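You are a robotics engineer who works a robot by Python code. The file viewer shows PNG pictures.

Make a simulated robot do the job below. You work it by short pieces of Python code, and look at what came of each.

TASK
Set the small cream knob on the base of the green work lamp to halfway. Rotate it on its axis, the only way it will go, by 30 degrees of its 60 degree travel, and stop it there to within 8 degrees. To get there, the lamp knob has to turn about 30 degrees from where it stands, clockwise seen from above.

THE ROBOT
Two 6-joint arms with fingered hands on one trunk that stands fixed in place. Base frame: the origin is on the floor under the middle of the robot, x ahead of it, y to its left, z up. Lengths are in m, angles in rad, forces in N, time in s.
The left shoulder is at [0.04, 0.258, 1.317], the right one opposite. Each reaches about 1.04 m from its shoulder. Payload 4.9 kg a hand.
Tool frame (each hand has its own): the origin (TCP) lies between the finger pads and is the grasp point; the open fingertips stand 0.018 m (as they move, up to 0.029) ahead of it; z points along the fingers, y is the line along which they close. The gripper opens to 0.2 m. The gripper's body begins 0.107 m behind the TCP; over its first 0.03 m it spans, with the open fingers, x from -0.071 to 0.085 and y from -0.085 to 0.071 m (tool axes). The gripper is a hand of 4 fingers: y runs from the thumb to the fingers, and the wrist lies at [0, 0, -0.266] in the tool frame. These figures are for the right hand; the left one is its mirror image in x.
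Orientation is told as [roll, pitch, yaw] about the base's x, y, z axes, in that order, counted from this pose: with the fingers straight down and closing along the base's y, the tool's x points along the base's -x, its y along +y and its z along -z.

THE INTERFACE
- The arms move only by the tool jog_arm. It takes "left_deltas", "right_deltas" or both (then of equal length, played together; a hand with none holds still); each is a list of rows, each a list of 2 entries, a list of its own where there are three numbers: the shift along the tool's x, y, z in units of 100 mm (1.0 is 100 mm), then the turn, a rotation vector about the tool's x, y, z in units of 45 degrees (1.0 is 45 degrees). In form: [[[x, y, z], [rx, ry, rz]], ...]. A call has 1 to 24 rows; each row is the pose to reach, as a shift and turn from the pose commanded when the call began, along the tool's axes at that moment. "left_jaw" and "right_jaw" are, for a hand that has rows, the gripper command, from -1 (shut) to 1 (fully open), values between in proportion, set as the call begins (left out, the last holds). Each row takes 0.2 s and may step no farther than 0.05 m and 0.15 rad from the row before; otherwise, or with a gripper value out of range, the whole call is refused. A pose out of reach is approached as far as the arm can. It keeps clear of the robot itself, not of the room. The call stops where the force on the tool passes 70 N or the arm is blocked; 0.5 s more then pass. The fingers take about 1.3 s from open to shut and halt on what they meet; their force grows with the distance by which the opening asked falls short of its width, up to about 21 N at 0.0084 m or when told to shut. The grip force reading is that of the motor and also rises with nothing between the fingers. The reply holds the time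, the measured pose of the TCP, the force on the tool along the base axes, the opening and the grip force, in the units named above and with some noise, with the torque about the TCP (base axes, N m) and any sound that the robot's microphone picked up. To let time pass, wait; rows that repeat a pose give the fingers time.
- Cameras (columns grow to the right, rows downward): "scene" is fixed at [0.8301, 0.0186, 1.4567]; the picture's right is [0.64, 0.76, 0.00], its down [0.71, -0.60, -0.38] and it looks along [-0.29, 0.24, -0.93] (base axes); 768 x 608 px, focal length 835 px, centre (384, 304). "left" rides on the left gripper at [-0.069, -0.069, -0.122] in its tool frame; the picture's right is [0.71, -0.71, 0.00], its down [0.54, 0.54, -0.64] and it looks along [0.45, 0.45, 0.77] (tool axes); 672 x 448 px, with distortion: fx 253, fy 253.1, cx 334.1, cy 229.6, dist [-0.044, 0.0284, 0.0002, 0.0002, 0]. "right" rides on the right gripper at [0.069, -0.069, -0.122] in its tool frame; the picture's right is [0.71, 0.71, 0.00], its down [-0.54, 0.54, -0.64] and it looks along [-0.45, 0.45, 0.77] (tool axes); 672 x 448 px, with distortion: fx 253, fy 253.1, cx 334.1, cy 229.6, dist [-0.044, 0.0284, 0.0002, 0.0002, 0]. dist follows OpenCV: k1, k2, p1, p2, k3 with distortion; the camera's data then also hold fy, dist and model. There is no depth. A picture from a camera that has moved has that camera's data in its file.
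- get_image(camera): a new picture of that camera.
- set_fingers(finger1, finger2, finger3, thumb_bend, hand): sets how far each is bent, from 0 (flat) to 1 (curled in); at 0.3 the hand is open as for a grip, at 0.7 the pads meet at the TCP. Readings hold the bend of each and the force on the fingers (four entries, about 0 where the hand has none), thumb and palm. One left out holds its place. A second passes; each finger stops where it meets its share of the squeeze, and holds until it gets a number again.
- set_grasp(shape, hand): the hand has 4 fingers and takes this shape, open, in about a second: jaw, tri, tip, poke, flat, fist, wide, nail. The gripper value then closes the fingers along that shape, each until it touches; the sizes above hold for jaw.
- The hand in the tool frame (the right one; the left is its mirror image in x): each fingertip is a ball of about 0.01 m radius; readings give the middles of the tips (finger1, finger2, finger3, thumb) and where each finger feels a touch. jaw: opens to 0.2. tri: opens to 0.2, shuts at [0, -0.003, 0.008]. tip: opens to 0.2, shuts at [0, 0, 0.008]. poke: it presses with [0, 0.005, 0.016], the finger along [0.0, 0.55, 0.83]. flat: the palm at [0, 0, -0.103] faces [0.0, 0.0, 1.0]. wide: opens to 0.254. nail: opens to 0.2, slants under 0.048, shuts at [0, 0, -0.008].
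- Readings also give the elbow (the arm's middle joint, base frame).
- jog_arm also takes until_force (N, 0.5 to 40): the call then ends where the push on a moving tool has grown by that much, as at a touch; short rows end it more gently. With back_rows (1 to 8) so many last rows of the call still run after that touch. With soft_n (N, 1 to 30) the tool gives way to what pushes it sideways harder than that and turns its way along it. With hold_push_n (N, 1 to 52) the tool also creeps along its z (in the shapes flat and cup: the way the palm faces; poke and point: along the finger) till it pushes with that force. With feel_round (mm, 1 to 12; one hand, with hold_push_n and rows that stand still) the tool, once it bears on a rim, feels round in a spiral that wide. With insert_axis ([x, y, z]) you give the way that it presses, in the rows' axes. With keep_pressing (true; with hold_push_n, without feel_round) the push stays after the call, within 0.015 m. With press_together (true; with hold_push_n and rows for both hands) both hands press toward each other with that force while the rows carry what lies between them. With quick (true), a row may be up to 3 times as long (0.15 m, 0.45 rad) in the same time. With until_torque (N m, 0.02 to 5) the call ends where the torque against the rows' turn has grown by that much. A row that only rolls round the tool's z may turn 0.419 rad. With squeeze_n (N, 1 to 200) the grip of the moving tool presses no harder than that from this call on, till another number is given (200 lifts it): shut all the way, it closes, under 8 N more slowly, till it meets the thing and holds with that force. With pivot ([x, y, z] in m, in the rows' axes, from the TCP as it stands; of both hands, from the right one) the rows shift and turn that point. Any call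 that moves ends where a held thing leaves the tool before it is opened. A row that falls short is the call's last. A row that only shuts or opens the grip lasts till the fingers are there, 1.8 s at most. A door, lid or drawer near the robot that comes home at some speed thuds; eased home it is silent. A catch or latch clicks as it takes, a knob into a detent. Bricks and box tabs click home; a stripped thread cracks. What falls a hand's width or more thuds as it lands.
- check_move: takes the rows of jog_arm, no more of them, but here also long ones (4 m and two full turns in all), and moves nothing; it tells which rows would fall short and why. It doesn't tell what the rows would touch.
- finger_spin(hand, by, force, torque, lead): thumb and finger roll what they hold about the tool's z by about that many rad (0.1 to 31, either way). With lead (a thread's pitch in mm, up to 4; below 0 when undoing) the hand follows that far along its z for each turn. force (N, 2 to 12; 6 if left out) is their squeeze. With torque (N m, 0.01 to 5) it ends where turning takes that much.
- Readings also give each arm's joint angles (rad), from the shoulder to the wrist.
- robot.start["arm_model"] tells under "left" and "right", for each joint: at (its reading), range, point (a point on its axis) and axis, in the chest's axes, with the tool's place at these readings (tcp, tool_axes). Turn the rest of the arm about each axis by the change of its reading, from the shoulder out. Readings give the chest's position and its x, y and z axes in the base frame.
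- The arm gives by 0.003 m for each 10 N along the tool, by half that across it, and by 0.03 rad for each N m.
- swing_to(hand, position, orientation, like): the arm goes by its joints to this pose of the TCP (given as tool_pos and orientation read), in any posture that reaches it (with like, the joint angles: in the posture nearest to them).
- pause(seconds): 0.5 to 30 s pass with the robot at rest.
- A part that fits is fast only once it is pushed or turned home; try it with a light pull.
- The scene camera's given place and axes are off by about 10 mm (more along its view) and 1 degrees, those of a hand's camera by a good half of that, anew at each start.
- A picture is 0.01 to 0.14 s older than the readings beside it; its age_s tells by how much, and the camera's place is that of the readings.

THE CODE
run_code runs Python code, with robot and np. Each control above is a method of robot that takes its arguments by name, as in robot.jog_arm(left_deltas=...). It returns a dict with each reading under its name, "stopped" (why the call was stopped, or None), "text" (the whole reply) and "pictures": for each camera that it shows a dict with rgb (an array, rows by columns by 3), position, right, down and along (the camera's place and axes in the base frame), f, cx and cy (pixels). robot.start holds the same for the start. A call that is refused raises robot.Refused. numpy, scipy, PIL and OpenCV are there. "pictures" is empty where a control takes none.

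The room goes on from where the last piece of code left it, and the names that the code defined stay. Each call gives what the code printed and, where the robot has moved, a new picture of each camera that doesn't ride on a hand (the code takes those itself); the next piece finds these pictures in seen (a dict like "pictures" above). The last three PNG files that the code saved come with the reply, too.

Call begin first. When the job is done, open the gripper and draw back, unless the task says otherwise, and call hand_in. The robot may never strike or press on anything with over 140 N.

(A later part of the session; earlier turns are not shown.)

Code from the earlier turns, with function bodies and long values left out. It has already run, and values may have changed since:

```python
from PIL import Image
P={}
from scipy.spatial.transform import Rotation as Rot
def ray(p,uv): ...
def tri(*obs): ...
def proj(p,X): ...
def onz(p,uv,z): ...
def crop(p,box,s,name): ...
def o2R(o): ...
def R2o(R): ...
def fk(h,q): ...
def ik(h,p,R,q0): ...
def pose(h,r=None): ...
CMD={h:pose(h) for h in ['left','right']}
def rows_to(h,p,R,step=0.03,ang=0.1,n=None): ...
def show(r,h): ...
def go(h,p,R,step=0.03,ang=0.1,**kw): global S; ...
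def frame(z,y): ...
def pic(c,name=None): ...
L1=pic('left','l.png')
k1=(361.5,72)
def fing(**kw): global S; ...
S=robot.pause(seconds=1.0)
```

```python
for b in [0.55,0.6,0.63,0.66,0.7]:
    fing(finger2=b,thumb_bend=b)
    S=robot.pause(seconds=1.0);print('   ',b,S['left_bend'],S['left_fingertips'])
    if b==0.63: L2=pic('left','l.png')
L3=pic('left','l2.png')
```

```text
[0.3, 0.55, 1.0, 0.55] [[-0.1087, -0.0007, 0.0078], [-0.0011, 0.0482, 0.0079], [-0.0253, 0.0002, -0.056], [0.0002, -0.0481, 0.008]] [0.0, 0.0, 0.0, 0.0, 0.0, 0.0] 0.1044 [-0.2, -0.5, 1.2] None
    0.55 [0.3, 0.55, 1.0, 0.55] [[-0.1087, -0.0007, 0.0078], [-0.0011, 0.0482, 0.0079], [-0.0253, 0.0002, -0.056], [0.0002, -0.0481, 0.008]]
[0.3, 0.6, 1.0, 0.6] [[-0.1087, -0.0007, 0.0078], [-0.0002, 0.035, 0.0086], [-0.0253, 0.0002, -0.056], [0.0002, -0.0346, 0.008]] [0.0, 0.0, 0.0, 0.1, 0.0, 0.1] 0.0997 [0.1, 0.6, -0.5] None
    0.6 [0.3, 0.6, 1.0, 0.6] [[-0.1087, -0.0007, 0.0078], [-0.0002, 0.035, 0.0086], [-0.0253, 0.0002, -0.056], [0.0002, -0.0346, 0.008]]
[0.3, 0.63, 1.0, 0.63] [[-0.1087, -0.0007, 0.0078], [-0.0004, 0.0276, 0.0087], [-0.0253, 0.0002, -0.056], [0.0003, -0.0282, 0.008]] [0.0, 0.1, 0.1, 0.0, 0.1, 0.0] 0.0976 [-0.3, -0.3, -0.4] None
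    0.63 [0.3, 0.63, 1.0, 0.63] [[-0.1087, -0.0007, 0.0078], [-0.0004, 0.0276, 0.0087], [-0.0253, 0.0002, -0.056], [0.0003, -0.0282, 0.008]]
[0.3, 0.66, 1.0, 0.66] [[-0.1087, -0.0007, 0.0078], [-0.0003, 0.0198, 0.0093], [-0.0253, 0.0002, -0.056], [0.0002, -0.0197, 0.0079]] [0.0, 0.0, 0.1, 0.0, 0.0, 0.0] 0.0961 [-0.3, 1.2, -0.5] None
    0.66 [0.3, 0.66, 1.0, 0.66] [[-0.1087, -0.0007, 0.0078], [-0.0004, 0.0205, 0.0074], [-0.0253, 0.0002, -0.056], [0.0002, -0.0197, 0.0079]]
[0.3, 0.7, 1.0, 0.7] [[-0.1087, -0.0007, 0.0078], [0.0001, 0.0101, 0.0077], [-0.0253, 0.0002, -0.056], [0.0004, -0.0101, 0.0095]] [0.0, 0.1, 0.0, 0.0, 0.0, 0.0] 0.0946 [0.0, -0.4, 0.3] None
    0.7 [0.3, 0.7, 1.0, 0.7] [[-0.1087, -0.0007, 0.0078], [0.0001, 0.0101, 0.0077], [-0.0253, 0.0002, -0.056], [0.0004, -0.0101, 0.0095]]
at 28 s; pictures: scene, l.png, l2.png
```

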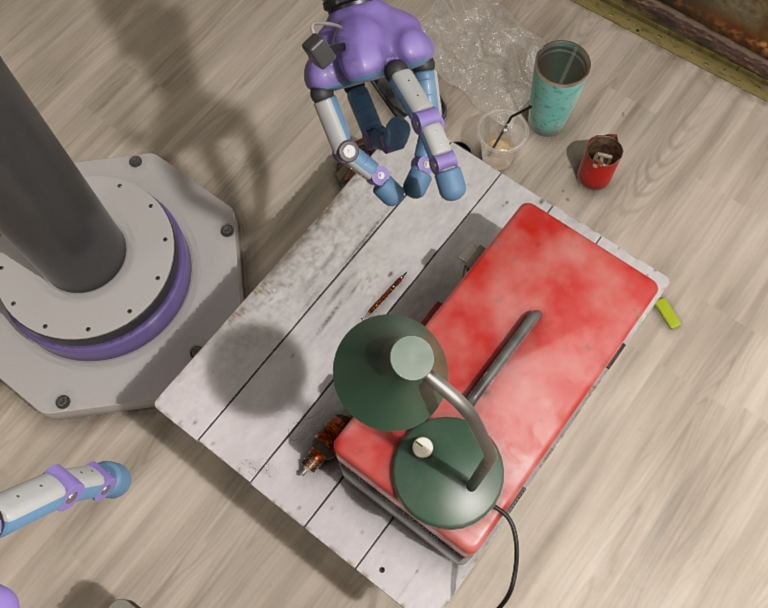

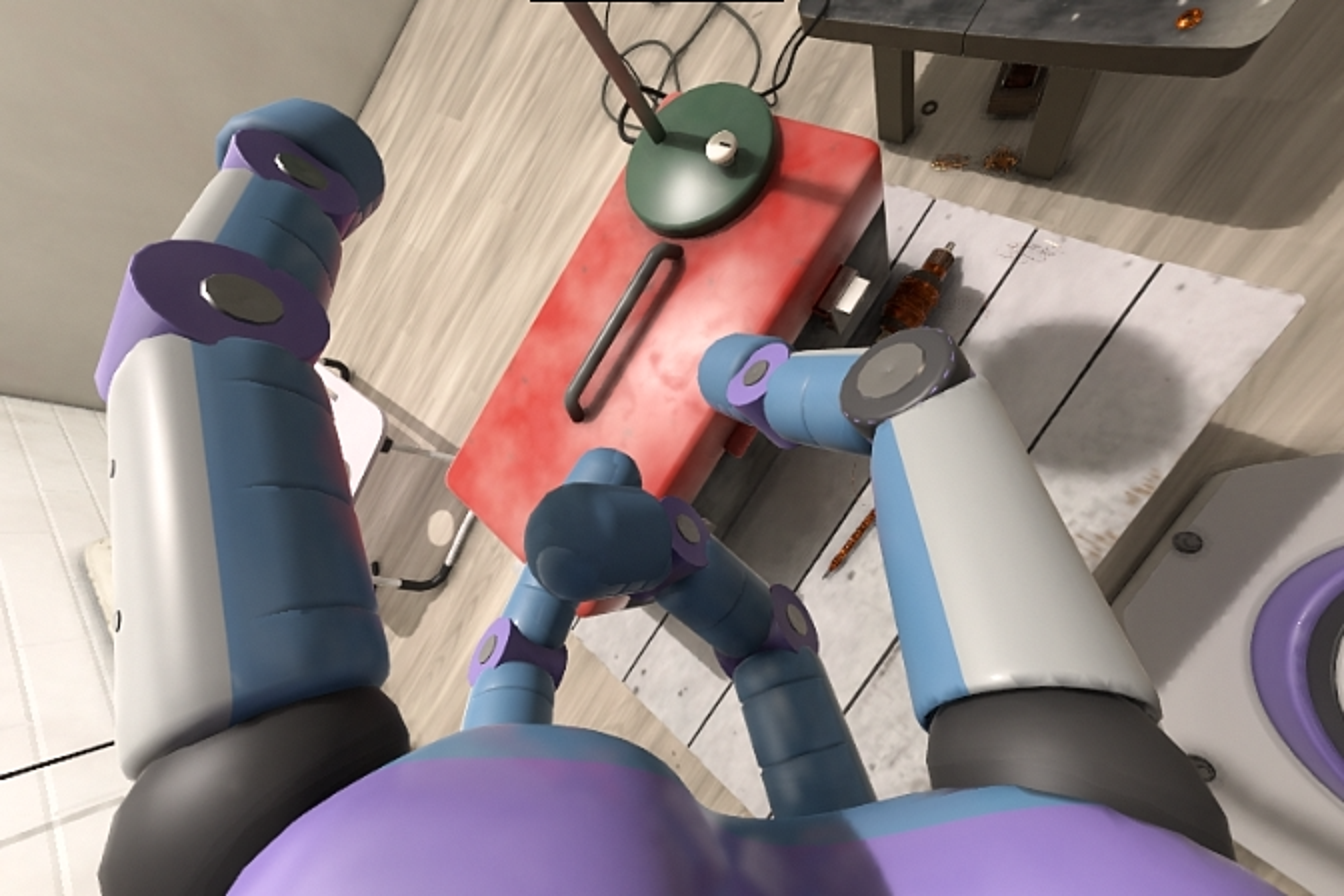

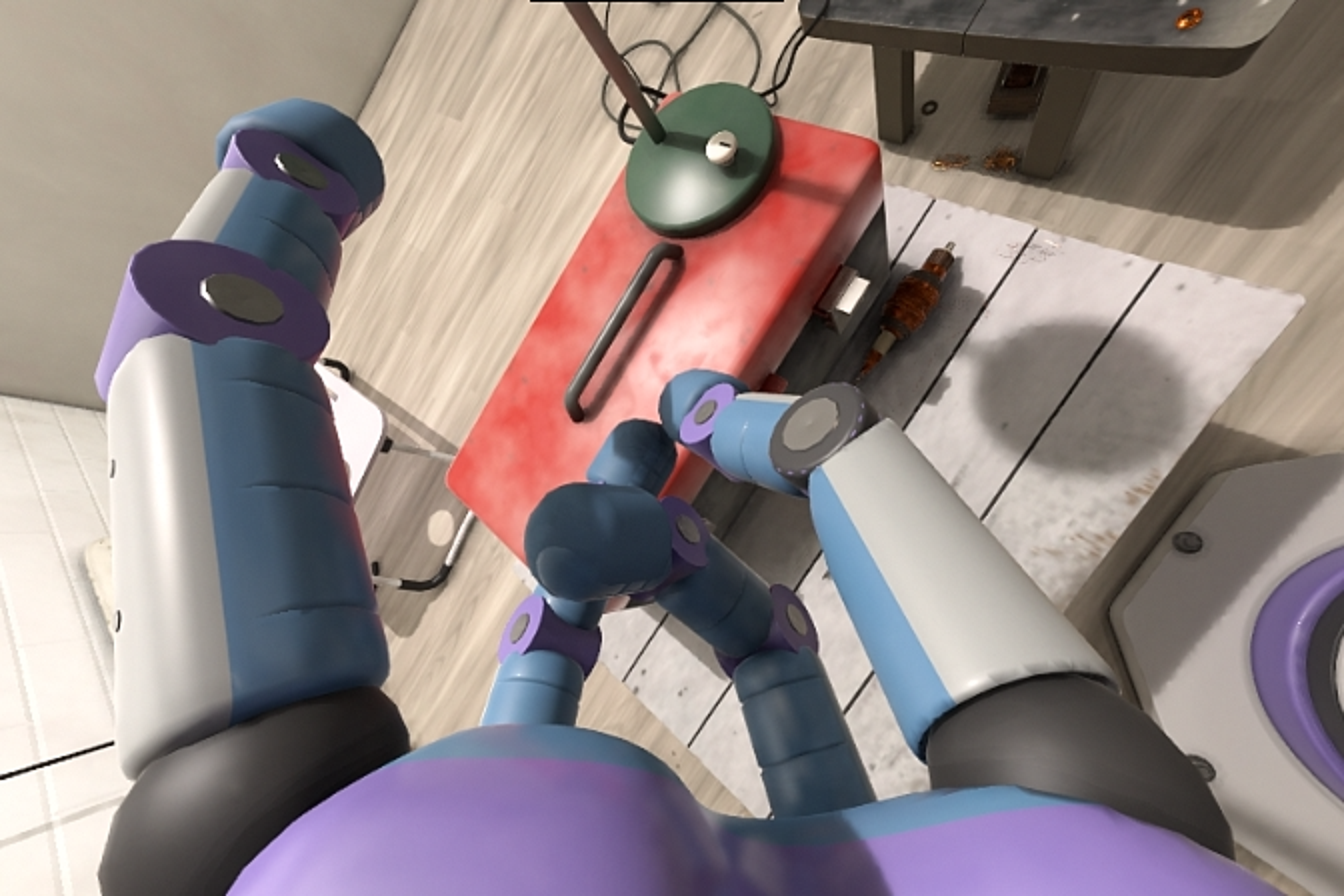

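```python
fing(finger2=0.6,thumb_bend=0.6,finger1=0.53)
robot.pause(seconds=0.5)
fing(finger2=0.6,thumb_bend=0.6,finger1=0.53)
pr,Rr=CMD['right']
Rz=lambda a:Rot.from_euler('z',a,degrees=True).as_matrix()
R1=Rz(18)@Rr
u=R1@np.array([-1,1,0])/2**.5
ax=np.cross([0,0,-1],u)
R2=Rot.from_rotvec(ax*np.radians(50)).as_matrix()@R1
print(u,R2[:,2])
p=np.array([0.62,-0.13,0.76])
print(robot.check_move(right_deltas=rows_to('right',p,R2))['text'])
print(ik('right',p,R2,S['right_joint angles']))
```

```text
[0.45, 0.64, 1.0, 0.61] [[-0.0698, -0.0001, 0.0141], [-0.0004, 0.0257, 0.0094], [-0.0253, 0.0002, -0.056], [0.0, -0.0337, 0.0081]] [0.1, 0.0, 0.1, 0.1, 0.0, 0.0] 0.0628 [0.1, 0.6, 0.3] None
[0.53, 0.6, 1.0, 0.61] [[-0.052, -0.0006, 0.0086], [0.0003, 0.0352, 0.0081], [-0.0253, 0.0002, -0.056], [0.0, -0.0337, 0.0081]] [0.0, 0.0, 0.1, 0.0, 0.0, 0.0] 0.0479 [0.4, -0.6, -1.2] None
[ 0.24860342  0.96860433 -0.00141421] [ 0.19021514  0.74111292 -0.64387098]
right hand would fall short: row 6, 7, 8, 9, 10 (row 6: joint 4 at its end (1 is at the shoulder); short by 0.012 m and 0.087 rad; another posture of the arm reaches the last pose)
right fingertips at the last pose, as now bent (base frame): [[0.535, -0.152, 0.696], [0.559, -0.056, 0.814], [0.709, -0.094, 0.814], [0.684, -0.191, 0.695]]
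(array([ 0.31596455, -0.0673395 ,  0.        ,  1.44042843,  2.86234   ,
        2.0009072 ,  0.43542602]), np.float64(0.08607304387850963))
at 31 s; pictures: scene
```

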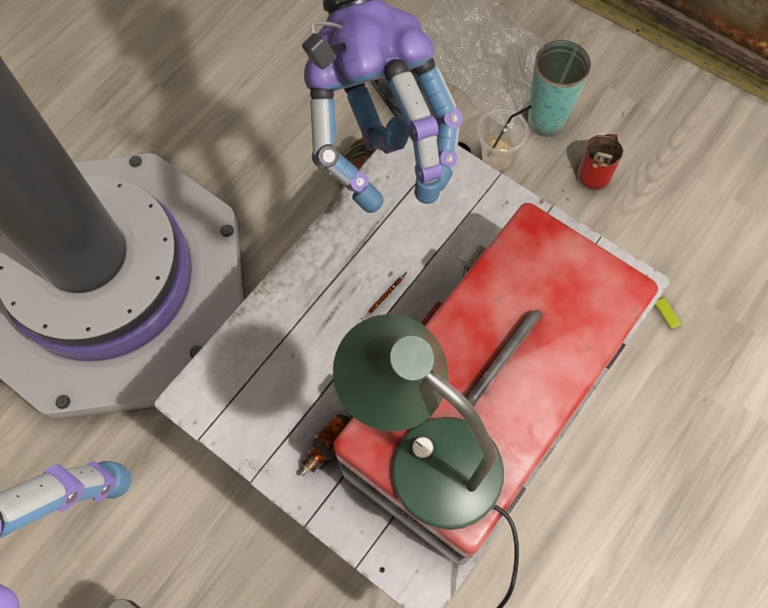

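```python
R1=Rz(12)@Rr
u=R1@np.array([-1,1,0])/2**.5
ax=np.cross([0,0,-1],u)
R2=Rot.from_rotvec(ax*np.radians(20)).as_matrix()@R1
p=np.array([0.65,-0.10,0.68])
t=robot.check_move(right_deltas=rows_to('right',p,R2))['text'];print(t)
print(ik('right',p,R2,S['right_joint angles']))
if t.startswith('every row'):
    go('right',p,R2)
    Rp1=pic('right','r.png')
```

```text
every row is in reach
right fingertips at the last pose, as now bent (base frame): [[0.554, -0.137, 0.646], [0.604, -0.001, 0.699], [0.749, -0.055, 0.699], [0.698, -0.192, 0.646]]
(array([ 0.43391421, -0.12524852,  0.        ,  1.05384458,  2.86233998,
        1.62193515,  0.6719258 ]), np.float64(0.001069011830326448))
stopped None t 32.7 {'tool_pos': [0.6465, -0.0983, 0.6825], 'orientation': [0.25, -0.239, 0.396], 'ft_force': [1.1, -0.7, 0.8], 'wrist_torque': [-0.03, -0.02, 0.01], 'gripper_width': 0.2, 'grip_force': 0.0, 'finger forces': [0.0, 0.1, 0.1, 0.1, 0.0, 0.1], 'joint angles': [0.426, -0.129, 0.0, 1.068, 2.854, 1.63, 0.674]}
at 33 s; pictures: scene, r.png
```

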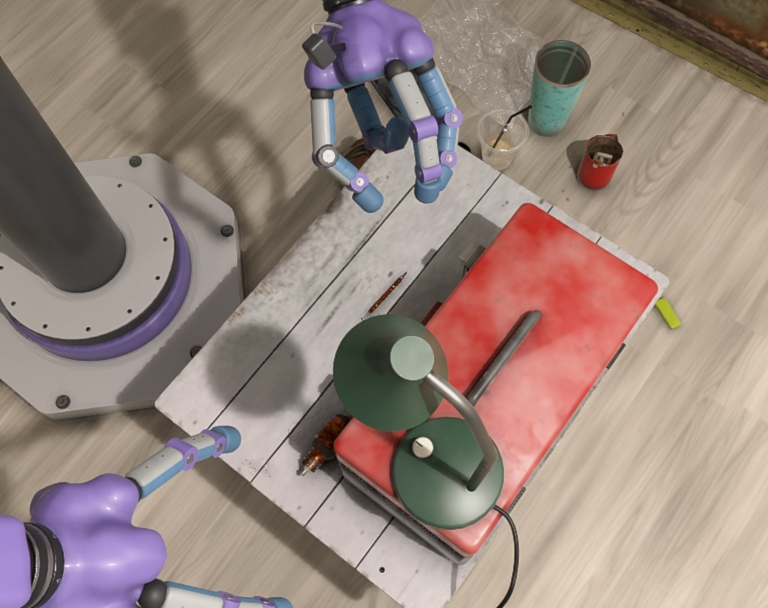

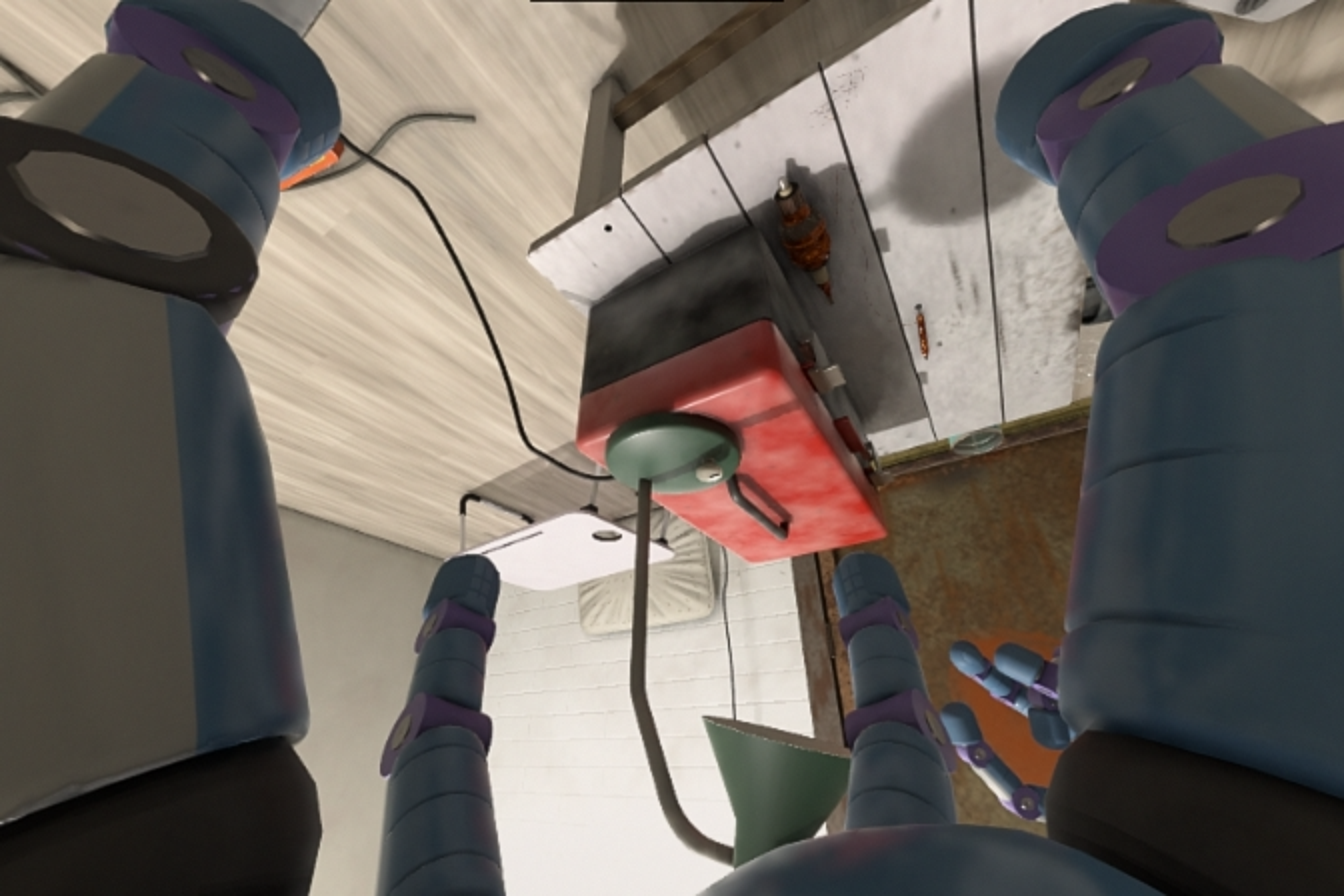

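```python
S=robot.set_grasp(shape='wide',hand='right')
robot.pause(seconds=0.5)
Rp1=pic('right')
Image.fromarray(Rp1['rgb']).crop((260,140,540,448)).rotate(180).resize((1120,1232),Image.BICUBIC).save('r.png')
V=[pic('left')]
for p,z in [((0.54,0.27,0.64),(0.75,-0.3,-0.45)),((0.52,0.16,0.62),(0.8,-0.15,-0.4))]:
    R=frame(z,(0,1,0));p=np.array(p)
    t=robot.check_move(left_deltas=rows_to('left',p,R))['text'];print(t)
    if t.startswith('every row'):
        go('left',p,R);robot.pause(seconds=0.5);V.append(pic('left','l%d.png'%len(V)))
```

```text
every row is in reach
left fingertips at the last pose, as now bent (base frame): [[0.573, 0.268, 0.681], [0.556, 0.301, 0.63], [0.507, 0.289, 0.69], [0.537, 0.235, 0.642]]
stopped None t 35.2 {'tool_pos': [0.5407, 0.2663, 0.638], 'orientation': [-0.335, -1.035, 0.002], 'ft_force': [0.0, -0.4, -0.8], 'wrist_torque': [-0.01, -0.02, 0.01], 'gripper_width': 0.0474, 'grip_force': 0.0, 'finger forces': [0.0, 0.0, 0.0, 0.0, 0.1, 0.0], 'joint angles': [-0.269, 0.208, 0.0, 1.422, 1.573, -0.443, 0.447]}
every row is in reach
left fingertips at the last pose, as now bent (base frame): [[0.551, 0.159, 0.663], [0.533, 0.193, 0.614], [0.482, 0.17, 0.669], [0.522, 0.125, 0.619]]
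stopped None t 37.0 {'tool_pos': [0.5192, 0.1617, 0.622], 'orientation': [-0.171, -1.105, 0.009], 'ft_force': [0.0, 0.1, 0.1], 'wrist_torque': [-0.05, -0.03, 0.03], 'gripper_width': 0.0475, 'grip_force': 0.1, 'finger forces': [0.0, 0.0, 0.0, 0.0, 0.1, 0.0], 'joint angles': [-0.333, -0.113, 0.0, 1.408, 1.702, -0.171, -0.155]}
at 37 s; pictures: scene, r.png, l1.png, l2.png
```

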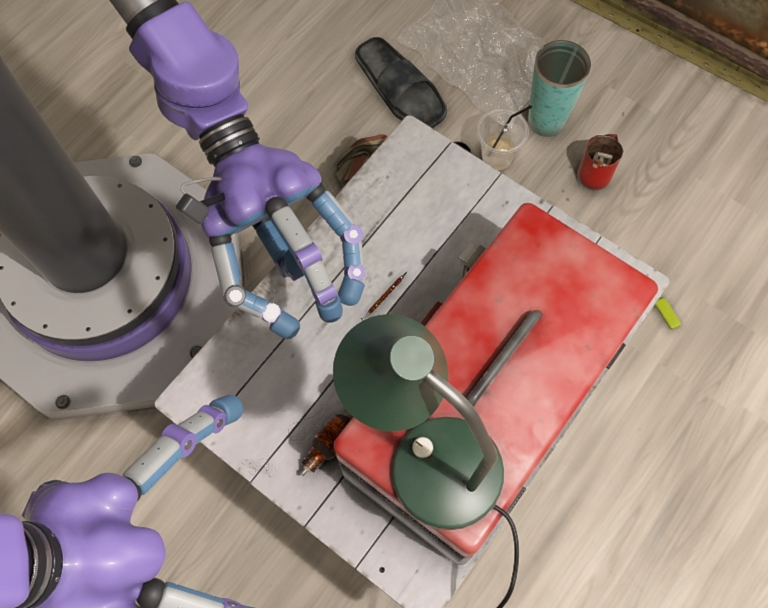

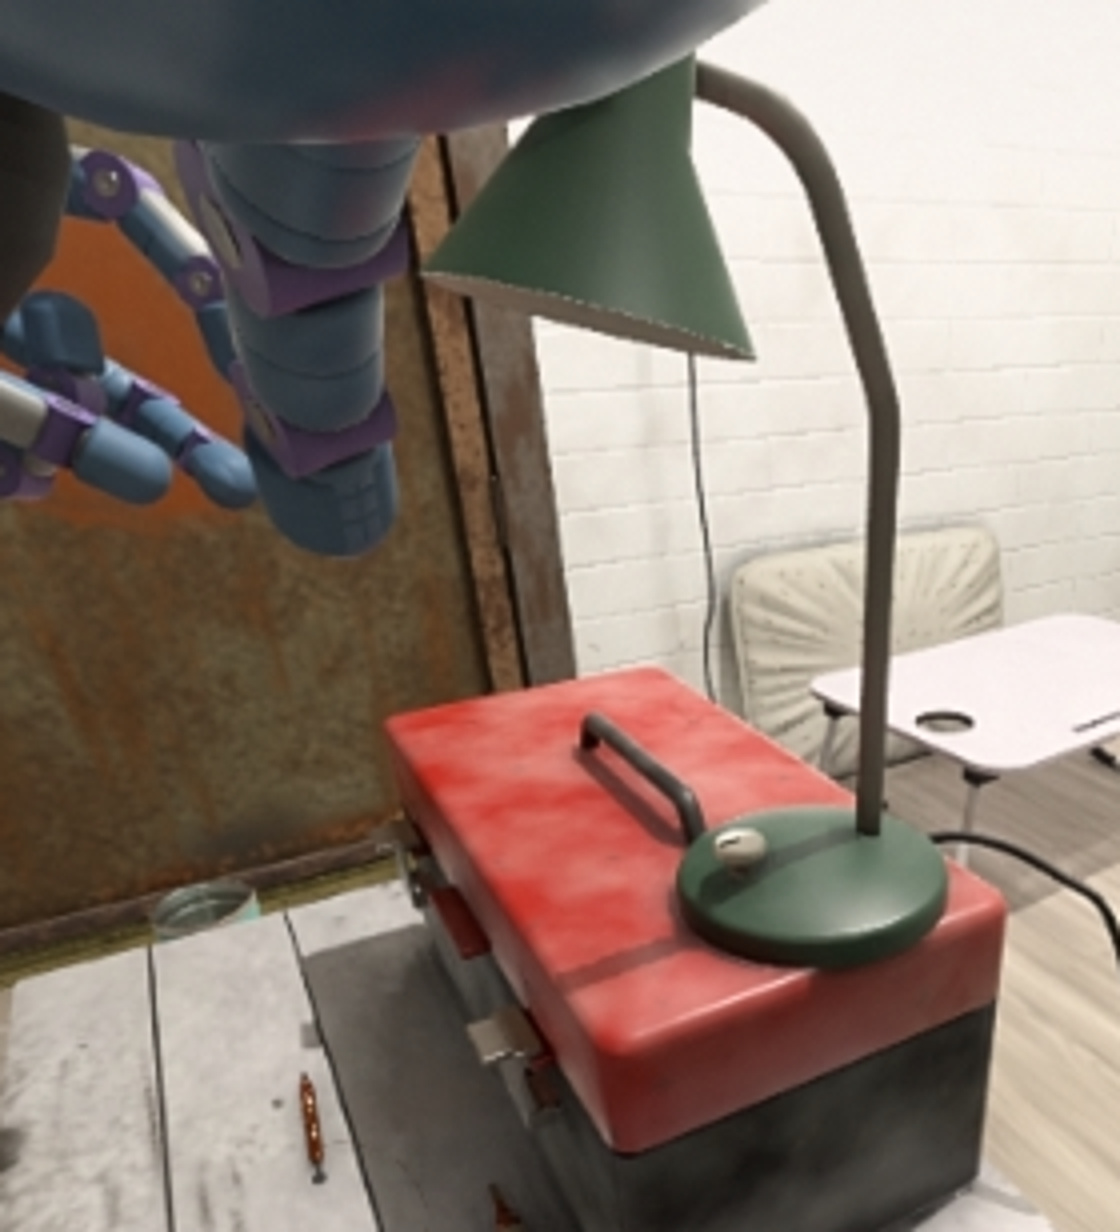

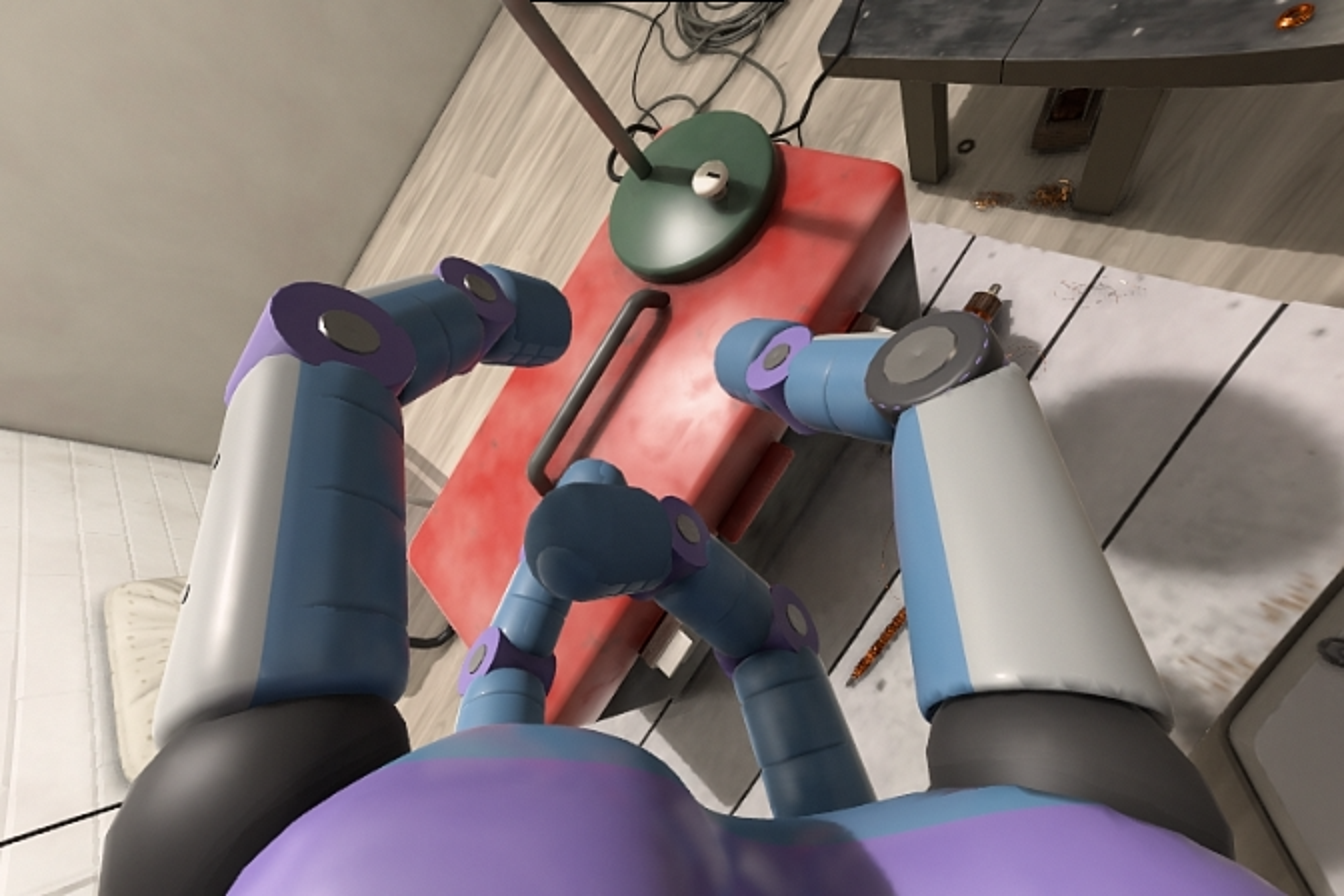

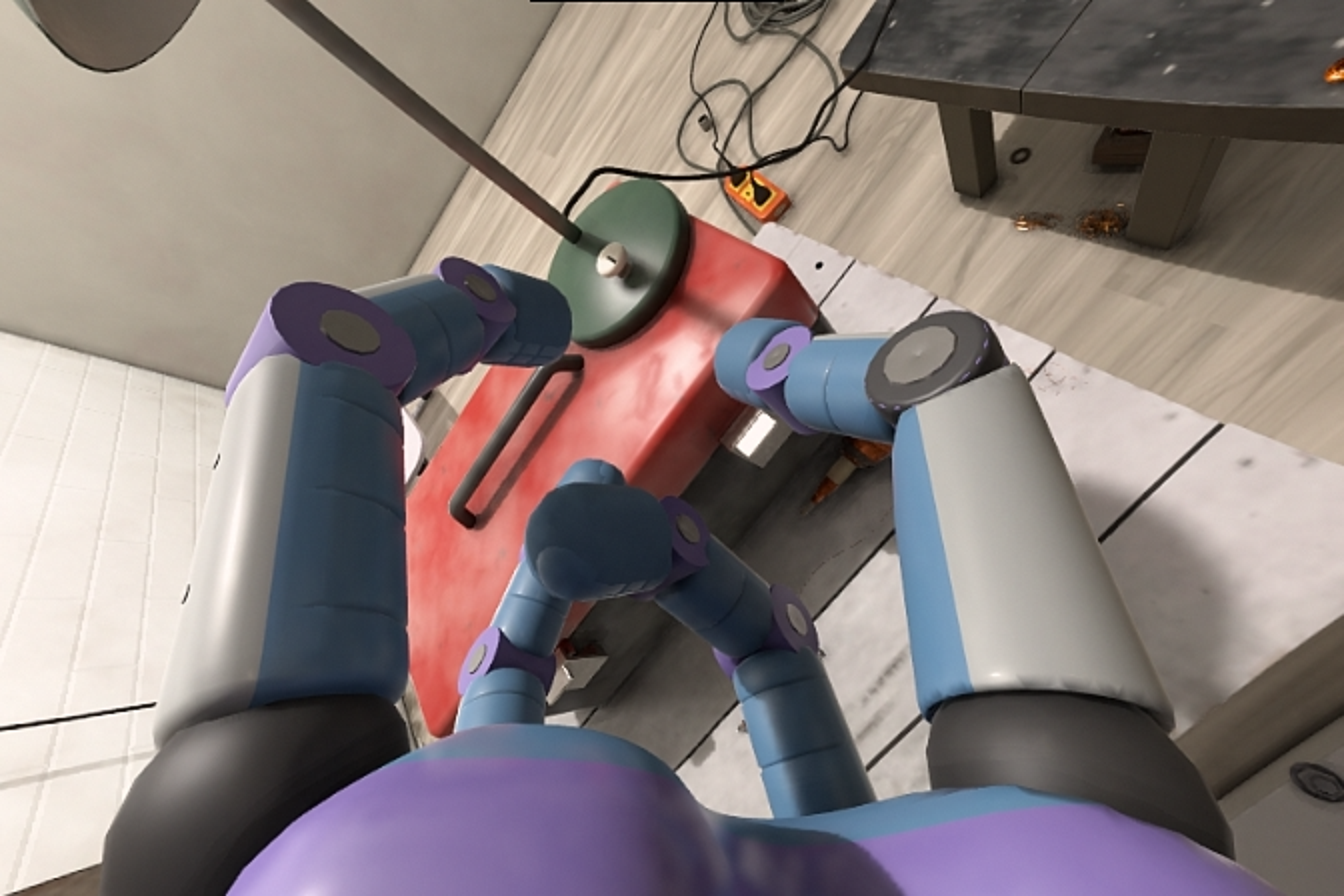

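```python
def montage(items,name,half=16,s=14):
    ims=[]
    for p,(u,v) in items:
        u=int(round(u));v=int(round(v))
        ims.append(np.array(Image.fromarray(p['rgb']).crop((u-half,v-half,u+half,v+half)).resize((2*half*s,2*half*s),Image.BICUBIC)))
        print('origin',u-half,v-half)
    while len(ims)%3: ims.append(np.zeros_like(ims[0]))
    Image.fromarray(np.vstack([np.hstack(ims[i:i+3]) for i in range(0,len(ims),3)])).save(name)
montage([(V[0],(361,74)),(V[1],(355,90)),(V[2],(306,130)),(Rp1,(355,236)),(P['right'],(389,244)),(P['scene'],(423,447))],'m.png')
```

```text
origin 345 58
origin 339 74
origin 290 114
origin 339 220
origin 373 228
origin 407 431
at 37 s; pictures: m.png
```

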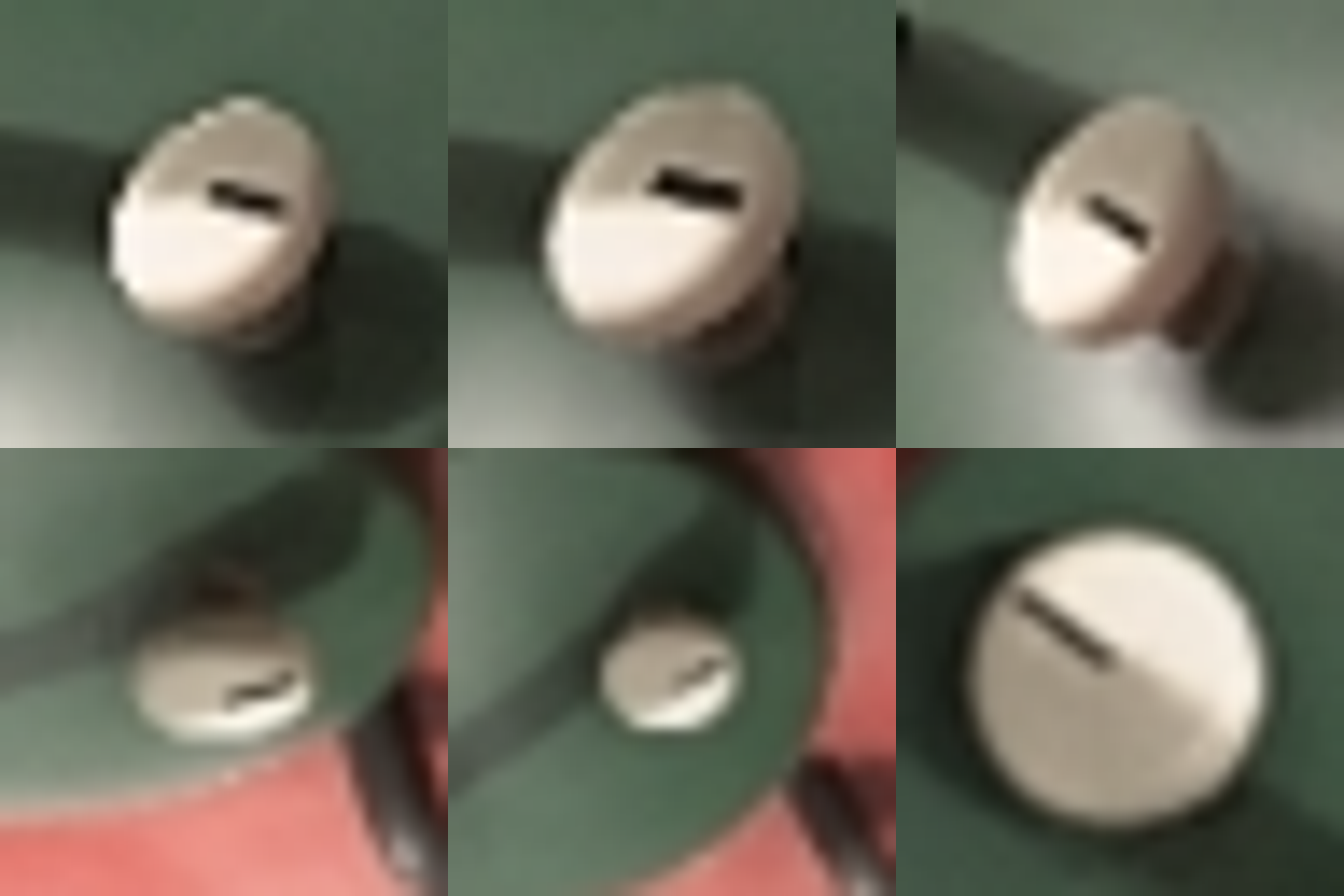

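```python
def mp(orig,xy,k,s=14,w=448): 
    return (orig[0]+(xy[0]-(k%3)*w)/s-0.5, orig[1]+(xy[1]-(k//3)*w)/s-0.5)
O=[(345,58),(339,74),(290,114),(339,220),(373,228),(407,431)]
cams=[V[0],V[1],V[2],Rp1,P['right'],P['scene']]
inner=[(208,188),(650,179),(1088,200),(226,702),(673,686),(1113,664)]
outer=[(284,209),(745,198),(1150,246),(297,681),(724,661),(1016,595)]
I=[(cams[k],mp(O[k],inner[k],k)) for k in range(6)];Ou=[(cams[k],mp(O[k],outer[k],k)) for k in range(6)]
for sel in [(0,1,2),(3,4),(0,1,2,3,4),(0,1,2,3,4,5)]:
    a=tri(*[I[k] for k in sel]);b=tri(*[Ou[k] for k in sel]);print(sel,a,b[0]-a[0])
K=tri(*I[:3])[0]
for k in range(6):
    d=onz(*Ou[k],K[2])-onz(*I[k],K[2]);print(k,onz(*I[k],K[2]),np.degrees(np.arctan2(d[1],d[0])),np.linalg.norm(d))
# shade rim in right picture
def rr(x,y): return (540-x/4-.5,448-y/4-.5)
for xy in [(422,275),(755,360),(875,830),(880,400)]:
    o,d=ray(Rp1,rr(*xy));print(xy,o+d*(0.155-o[1])/d[1])
for z in [.74,.76,.78]:
    print(z,[onz(P['scene'],uv,z).round(3) for uv in [(333,370),(390,314),(448,372),(390,431)]])
print('stem',tri((V[0],(329,68)),(V[1],(322,86)),(V[2],(286.5,117.5)),(Rp1,rr(870,830))))
```

```text
(0, 1, 2) (array([0.70641761, 0.15914599, 0.55269281]), [0.0004, 0.0002, 0.0003]) [-0.00962274 -0.0022489  -0.00044606]
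(3, 4) (array([0.70190517, 0.14714351, 0.5566327 ]), [0.0001, 0.0001]) [-0.0090588   0.00083446 -0.00163111]
(0, 1, 2, 3, 4) (array([0.70614161, 0.15811618, 0.55085301]), [0.0013, 0.0019, 0.0021, 0.0012, 0.0045]) [-0.01006057 -0.00201129  0.00014924]
(0, 1, 2, 3, 4, 5) (array([0.70589678, 0.16235969, 0.55107264]), [0.0034, 0.0037, 0.0038, 0.0026, 0.0073, 0.016]) [-9.78053545e-03 -2.00294931e-03 -4.11579408e-05]
0 [0.70585844 0.1593698  0.55269281] -167.18147275837472 0.00948065593206458
1 [0.70668819 0.15914933 0.55269281] -166.43101151185317 0.010535423238755722
2 [0.70681875 0.15903346 0.55269281] -168.99704844365905 0.011293015033063705
3 [0.70395989 0.15414891 0.55269281] -167.54761603972682 0.010005502181205222
4 [0.70279616 0.15094492 0.55269281] -176.01535256778513 0.009749660248702385
5 [0.70498671 0.17827278 0.55269281] -166.1276856045673 0.009263784820436124
(422, 275) [0.61114316 0.155      0.76685325]
(755, 360) [0.71732025 0.155      0.74088936]
(875, 830) [0.76891213 0.155      0.54490768]
(880, 400) [0.76553161 0.155      0.72653264]
0.74 [array([0.628, 0.129, 0.74 ]), array([0.619, 0.203, 0.74 ]), array([0.696, 0.207, 0.74 ]), array([0.703, 0.132, 0.74 ])]
0.76 [array([0.633, 0.126, 0.76 ]), array([0.625, 0.198, 0.76 ]), array([0.699, 0.202, 0.76 ]), array([0.707, 0.129, 0.76 ])]
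0.78 [array([0.639, 0.123, 0.78 ]), array([0.631, 0.193, 0.78 ]), array([0.703, 0.196, 0.78 ]), array([0.71 , 0.126, 0.78 ])]
stem (array([0.77433723, 0.17313379, 0.53625849]), [0.0006, 0.0004, 0.0021, 0.0012])
at 37 s; pictures: none, as the robot has not moved
```

```python
def Rt(th,ps,roll=0):
    th=np.radians(th);ps=np.radians(ps)
    R=frame((np.sin(th)*np.cos(ps),np.sin(th)*np.sin(ps),-np.cos(th)),(-np.sin(ps),np.cos(ps),0))
    return R@Rz(roll)
G=np.array([0.7064,0.159,0.549])
for th in [46,50,53,56,59]:
    q=np.array(S['left_joint angles'])
    print('th',th)
    for ps in [-34,-29,-24,-19,-14,-9,-4,1,6,11,16]:
        R=Rt(th,ps);p=G-0.008*R[:,2]
        q,e=ik('left',p,R,q);print('  ',ps,q.round(2),round(e,4))
# knuckle places in tool frame
pl,Rl=pose('left')
def toolpt(p,uv,axis,val):
    o,d=ray(p,uv);o=Rl.T@(o-pl);d=Rl.T@d;return (o+d*(val-o[axis])/d[axis]).round(3)
print('f3',toolpt(V[2],(396,308),1,-0.011),toolpt(V[2],(343,262),1,-0.011))
print('f1',toolpt(V[2],(175,166),1,-0.011),toolpt(V[2],(240,143),1,-0.011))
print('th',toolpt(V[2],(460,178),0,-0.011),toolpt(V[2],(388,178),0,-0.011))
```

```text
th 46
   -34 [ 0.48  0.01  0.    0.45  1.26 -0.56  0.21] 0.0
   -29 [ 0.43 -0.    0.    0.55  1.13 -0.49  0.37] 0.0
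   -24 [ 0.39 -0.03  0.    0.61  0.97 -0.42  0.53] 0.0
   -19 [ 0.36 -0.05  0.    0.65  0.78 -0.35  0.73] 0.0
   -14 [ 0.34 -0.07  0.    0.67  0.52 -0.29  1.  ] 0.0
   -9 [ 0.33 -0.1   0.    0.68  0.18 -0.25  1.37] 0.0
   -4 [ 0.33 -0.12  0.    0.67 -0.22 -0.25  1.8 ] 0.0
   1 [ 0.34 -0.15  0.    0.65 -0.59 -0.27  2.23] 0.0
   6 [ 0.36 -0.17  0.    0.62 -0.87 -0.32  2.58] 0.0
   11 [ 0.39 -0.19  0.    0.56 -1.06 -0.39  2.86] 0.0
   16 [ 0.42 -0.21  0.    0.53 -1.1  -0.47  3.  ] 0.0034
th 50
   -34 [ 0.51  0.02  0.    0.36  1.54 -0.55 -0.07] 0.0
   -29 [ 0.43  0.    0.    0.49  1.41 -0.46  0.08] 0.0
   -24 [ 0.39 -0.02  0.    0.56  1.29 -0.37  0.21] 0.0
   -19 [ 0.35 -0.04  0.    0.61  1.13 -0.29  0.36] 0.0
   -14 [ 0.34 -0.07  0.    0.64  0.88 -0.2   0.61] 0.0
   -9 [ 0.33 -0.09  0.    0.65  0.39 -0.13  1.1 ] 0.0
   -4 [ 0.33 -0.12  0.    0.64 -0.45 -0.12  1.97] 0.0
   1 [ 0.34 -0.14  0.    0.62 -1.03 -0.18  2.62] 0.0
   6 [ 0.36 -0.17  0.    0.58 -1.29 -0.27  2.97] 0.0
   11 [ 0.36 -0.19  0.    0.58 -1.23 -0.36  3.  ] 0.0055
   16 [ 0.37 -0.2   0.    0.59 -1.15 -0.44  3.  ] 0.0128
th 53
   -34 [ 0.59  0.03  0.    0.17  1.86 -0.57 -0.39] 0.0004
   -29 [ 0.45  0.01  0.    0.42  1.67 -0.47 -0.17] 0.0
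   -24 [ 0.39 -0.01  0.    0.51  1.58 -0.37 -0.09] 0.0
   -19 [ 0.36 -0.04  0.    0.56  1.5  -0.27 -0.02] 0.0
   -14 [ 0.34 -0.06  0.    0.6   1.41 -0.17  0.06] 0.0
   -9 [ 0.33 -0.09  0.    0.61  1.22 -0.06  0.24] 0.0
   -4 [ 0.33 -0.12  0.    0.6   1.66  0.05 -0.22] 0.0
   1 [ 0.34 -0.14  0.    0.57  1.4   0.15  0.02] 0.0
   6 [ 0.37 -0.17  0.    0.53  1.31  0.26  0.11] 0.0
   11 [ 0.41 -0.19  0.    0.44  1.22  0.38  0.19] 0.0
   16 [ 0.5  -0.21  0.    0.27  1.1   0.51  0.33] 0.0
th 56
   -34 [ 0.58  0.03  0.    0.17  1.98 -0.6  -0.49] 0.0045
   -29 [ 0.51  0.01  0.    0.28  1.98 -0.51 -0.47] 0.0
   -24 [ 0.42 -0.01  0.    0.43  1.9  -0.4  -0.39] 0.0
   -19 [ 0.38 -0.03  0.    0.5   1.92 -0.29 -0.42] 0.0
   -14 [ 0.35 -0.06  0.    0.54  2.05 -0.19 -0.56] 0.0
   -9 [ 0.34 -0.09  0.    0.55  2.52 -0.11 -1.03] 0.0
   -4 [ 0.32 -0.1   0.    0.59  2.86 -0.06 -1.36] 0.0083
   1 [ 0.3  -0.1   0.    0.64  2.86 -0.   -1.34] 0.0214
   6 [ 0.39 -0.17  0.    0.45  0.9   0.31  0.49] 0.0
   11 [ 0.45 -0.19  0.    0.33  0.9   0.44  0.49] 0.0
   16 [ 0.54 -0.21  0.    0.17  0.88  0.57  0.53] 0.0032
th 59
   -34 [ 0.56  0.03  0.    0.17  2.08 -0.63 -0.57] 0.0091
   -29 [ 0.55  0.02  0.    0.17  2.2  -0.58 -0.66] 0.0037
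   -24 [ 0.48 -0.    0.    0.27  2.25 -0.48 -0.7 ] 0.0
   -19 [ 0.41 -0.03  0.    0.4   2.29 -0.37 -0.75] 0.0
   -14 [ 0.38 -0.06  0.    0.45  2.47 -0.28 -0.94] 0.0
   -9 [ 0.36 -0.08  0.    0.47  2.85 -0.23 -1.3 ] 0.0
   -4 [ 0.32 -0.09  0.    0.56  2.86 -0.14 -1.32] 0.012
   1 [ 0.3  -0.1   0.    0.62  2.86 -0.08 -1.31] 0.025
   6 [ 0.28 -0.1   0.    0.66  2.86 -0.02 -1.29] 0.0383
   11 [ 0.52 -0.19  0.    0.17  0.64  0.54  0.72] 0.0026
   16 [ 0.53 -0.21  0.    0.17  0.77  0.6   0.61] 0.0079
f3 [ 0.035 -0.011 -0.048] [-0.004 -0.011 -0.041]
f1 [-0.079 -0.011 -0.051] [-0.068 -0.011 -0.013]
th [-0.011 -0.07  -0.048] [-0.011 -0.047 -0.018]
at 37 s; pictures: none, as the robot has not moved
```

```python
def side(name='r.png',box=(270,160,520,430),s=4):
    p=pic('right');Image.fromarray(p['rgb']).crop(box).rotate(180).resize(((box[2]-box[0])*s,(box[3]-box[1])*s),Image.BICUBIC).save(name);return p
TH=49;PS=-12
R=Rt(TH,PS);hd=np.array([np.cos(np.radians(PS)),np.sin(np.radians(PS)),0])
p=G-0.008*R[:,2]-0.11*hd+[0,0,0.022]
print(p,robot.check_move(left_deltas=rows_to('left',p,R,0.015,0.04))['text'])
go('left',p,R,0.015,0.04);S=robot.pause(seconds=0.5);show(S,'left');print(R2o(R))
V.append(pic('left','l.png'));Rp2=side()
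```

```text
[0.59289802 0.18312559 0.57624847] every row is in reach
left fingertips at the last pose, as now bent (base frame): [[0.633, 0.175, 0.611], [0.606, 0.216, 0.571], [0.568, 0.189, 0.634], [0.592, 0.149, 0.571]]
stopped None t 39.2 {'tool_pos': [0.5907, 0.1832, 0.5765], 'orientation': [-0.002, -0.857, -0.209], 'ft_force': [0.0, -0.1, 0.3], 'wrist_torque': [0.0, -0.02, -0.01], 'gripper_width': 0.0475, 'grip_force': 0.1, 'finger forces': [0.0, 0.0, 0.0, 0.0, 0.0, 0.0], 'joint angles': [-0.068, -0.059, 0.0, 1.216, 0.482, -0.384, 1.117]}
stopped None t 39.7 {'tool_pos': [0.5906, 0.183, 0.5768], 'orientation': [0.0, -0.856, -0.208], 'ft_force': [-0.1, 0.2, -0.1], 'wrist_torque': [-0.01, 0.0, 0.03], 'gripper_width': 0.0475, 'grip_force': 0.1, 'finger forces': [0.1, 0.0, 0.1, 0.0, 0.0, 0.0], 'joint angles': [-0.07, -0.059, 0.0, 1.218, 0.478, -0.386, 1.121]}
[ 5.55111512e-17 -8.55211333e-01 -2.09439510e-01]
at 40 s; pictures: scene, l.png, r.png
```

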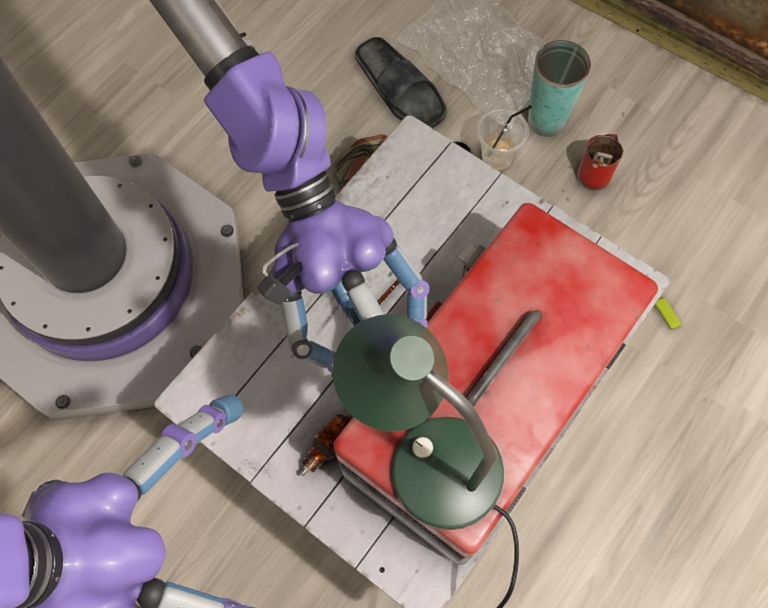

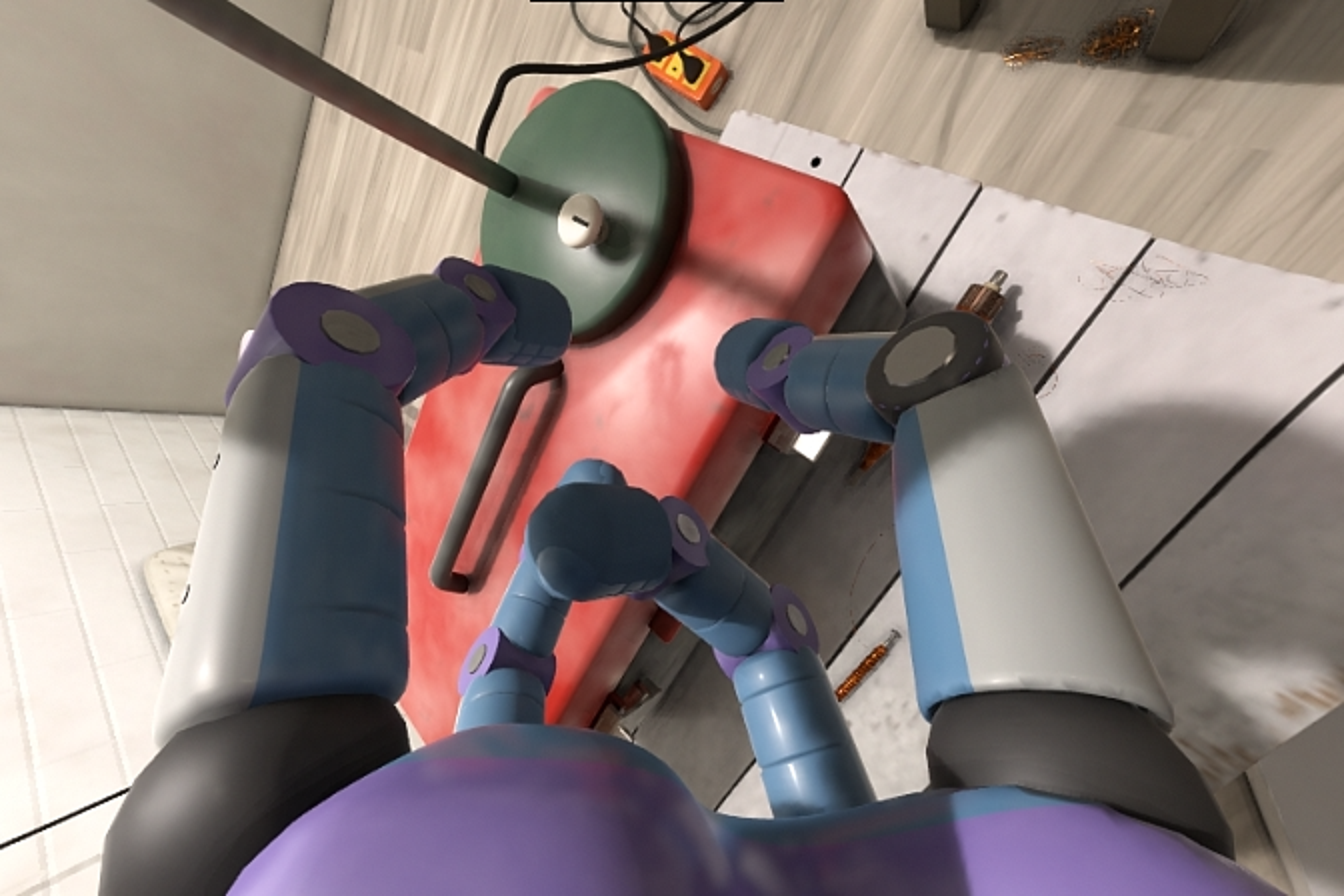

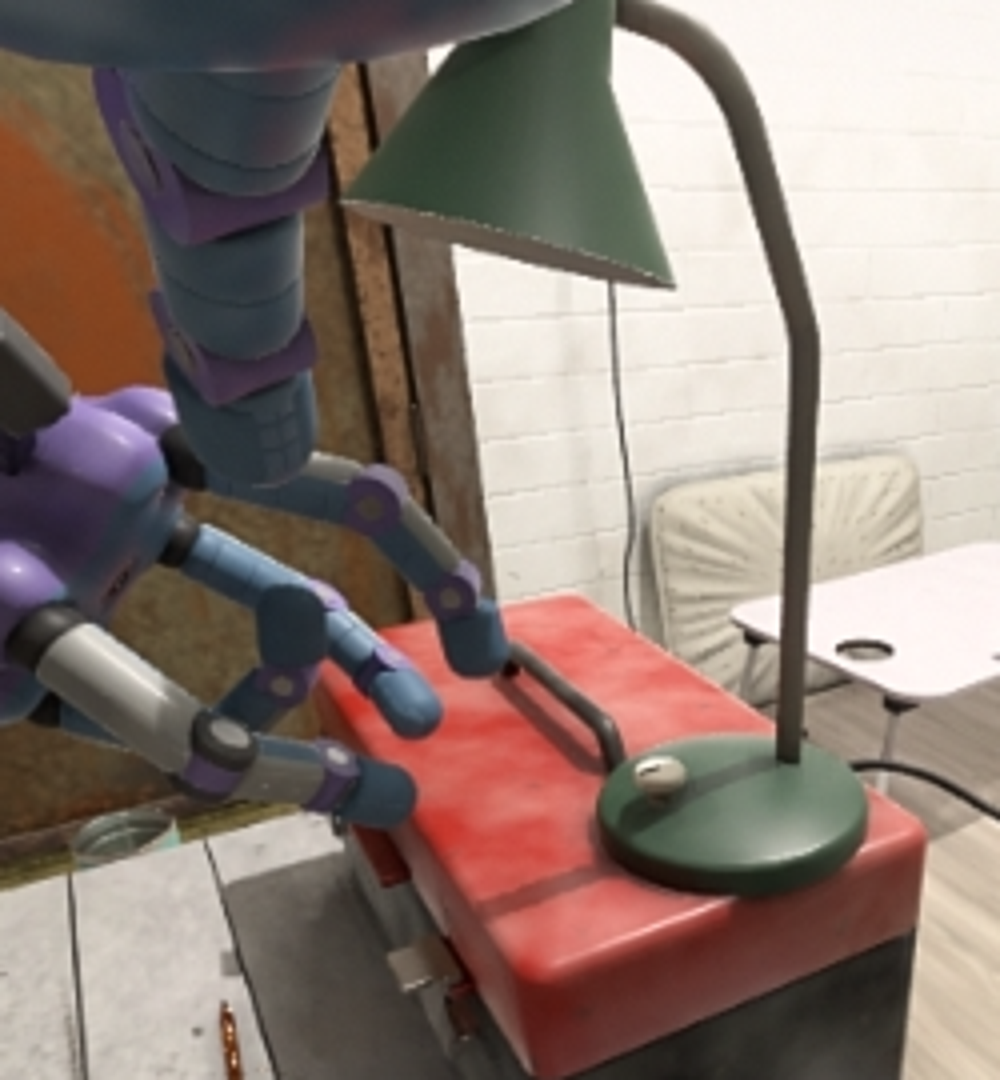

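```python
p=G-0.008*R[:,2]-0.04*hd+[0,0,0.022]
go('left',p,R,0.008,0.04,until_force=4);S=robot.pause(seconds=0.6);show(S,'left')
V.append(pic('left','l.png'));Rp2=side()
kk=[proj(v,K)[0] for v in V];print(kk)
montage([(V[3],kk[3]),(V[4],kk[4])],'m.png',half=28,s=8)
```

```text
stopped None t 42.9 {'tool_pos': [0.6621, 0.1702, 0.5779], 'orientation': [-0.002, -0.858, -0.208], 'ft_force': [-0.3, -0.2, -0.2], 'wrist_torque': [-0.02, 0.0, -0.01], 'gripper_width': 0.0475, 'grip_force': 0.0, 'finger forces': [0.0, 0.0, 0.1, 0.0, 0.0, 0.1], 'joint angles': [0.129, -0.075, 0.0, 0.997, 0.436, -0.351, 1.138]}
stopped None t 43.5 {'tool_pos': [0.6619, 0.1703, 0.5778], 'orientation': [-0.003, -0.856, -0.208], 'ft_force': [-0.7, -0.5, -0.4], 'wrist_torque': [0.01, 0.0, 0.04], 'gripper_width': 0.0475, 'grip_force': 0.1, 'finger forces': [0.1, 0.0, 0.0, 0.1, 0.0, 0.0], 'joint angles': [0.127, -0.075, 0.0, 0.998, 0.435, -0.353, 1.14]}
[array([359.23011621,  70.6394305 ]), array([353.0497867 ,  86.34692875]), array([303.28533986, 128.02524376]), array([285.94709953, 104.48142486]), array([324.16366061, 169.97585233])]
origin 258 76
origin 296 142
at 44 s; pictures: scene, l.png, r.png, m.png
```

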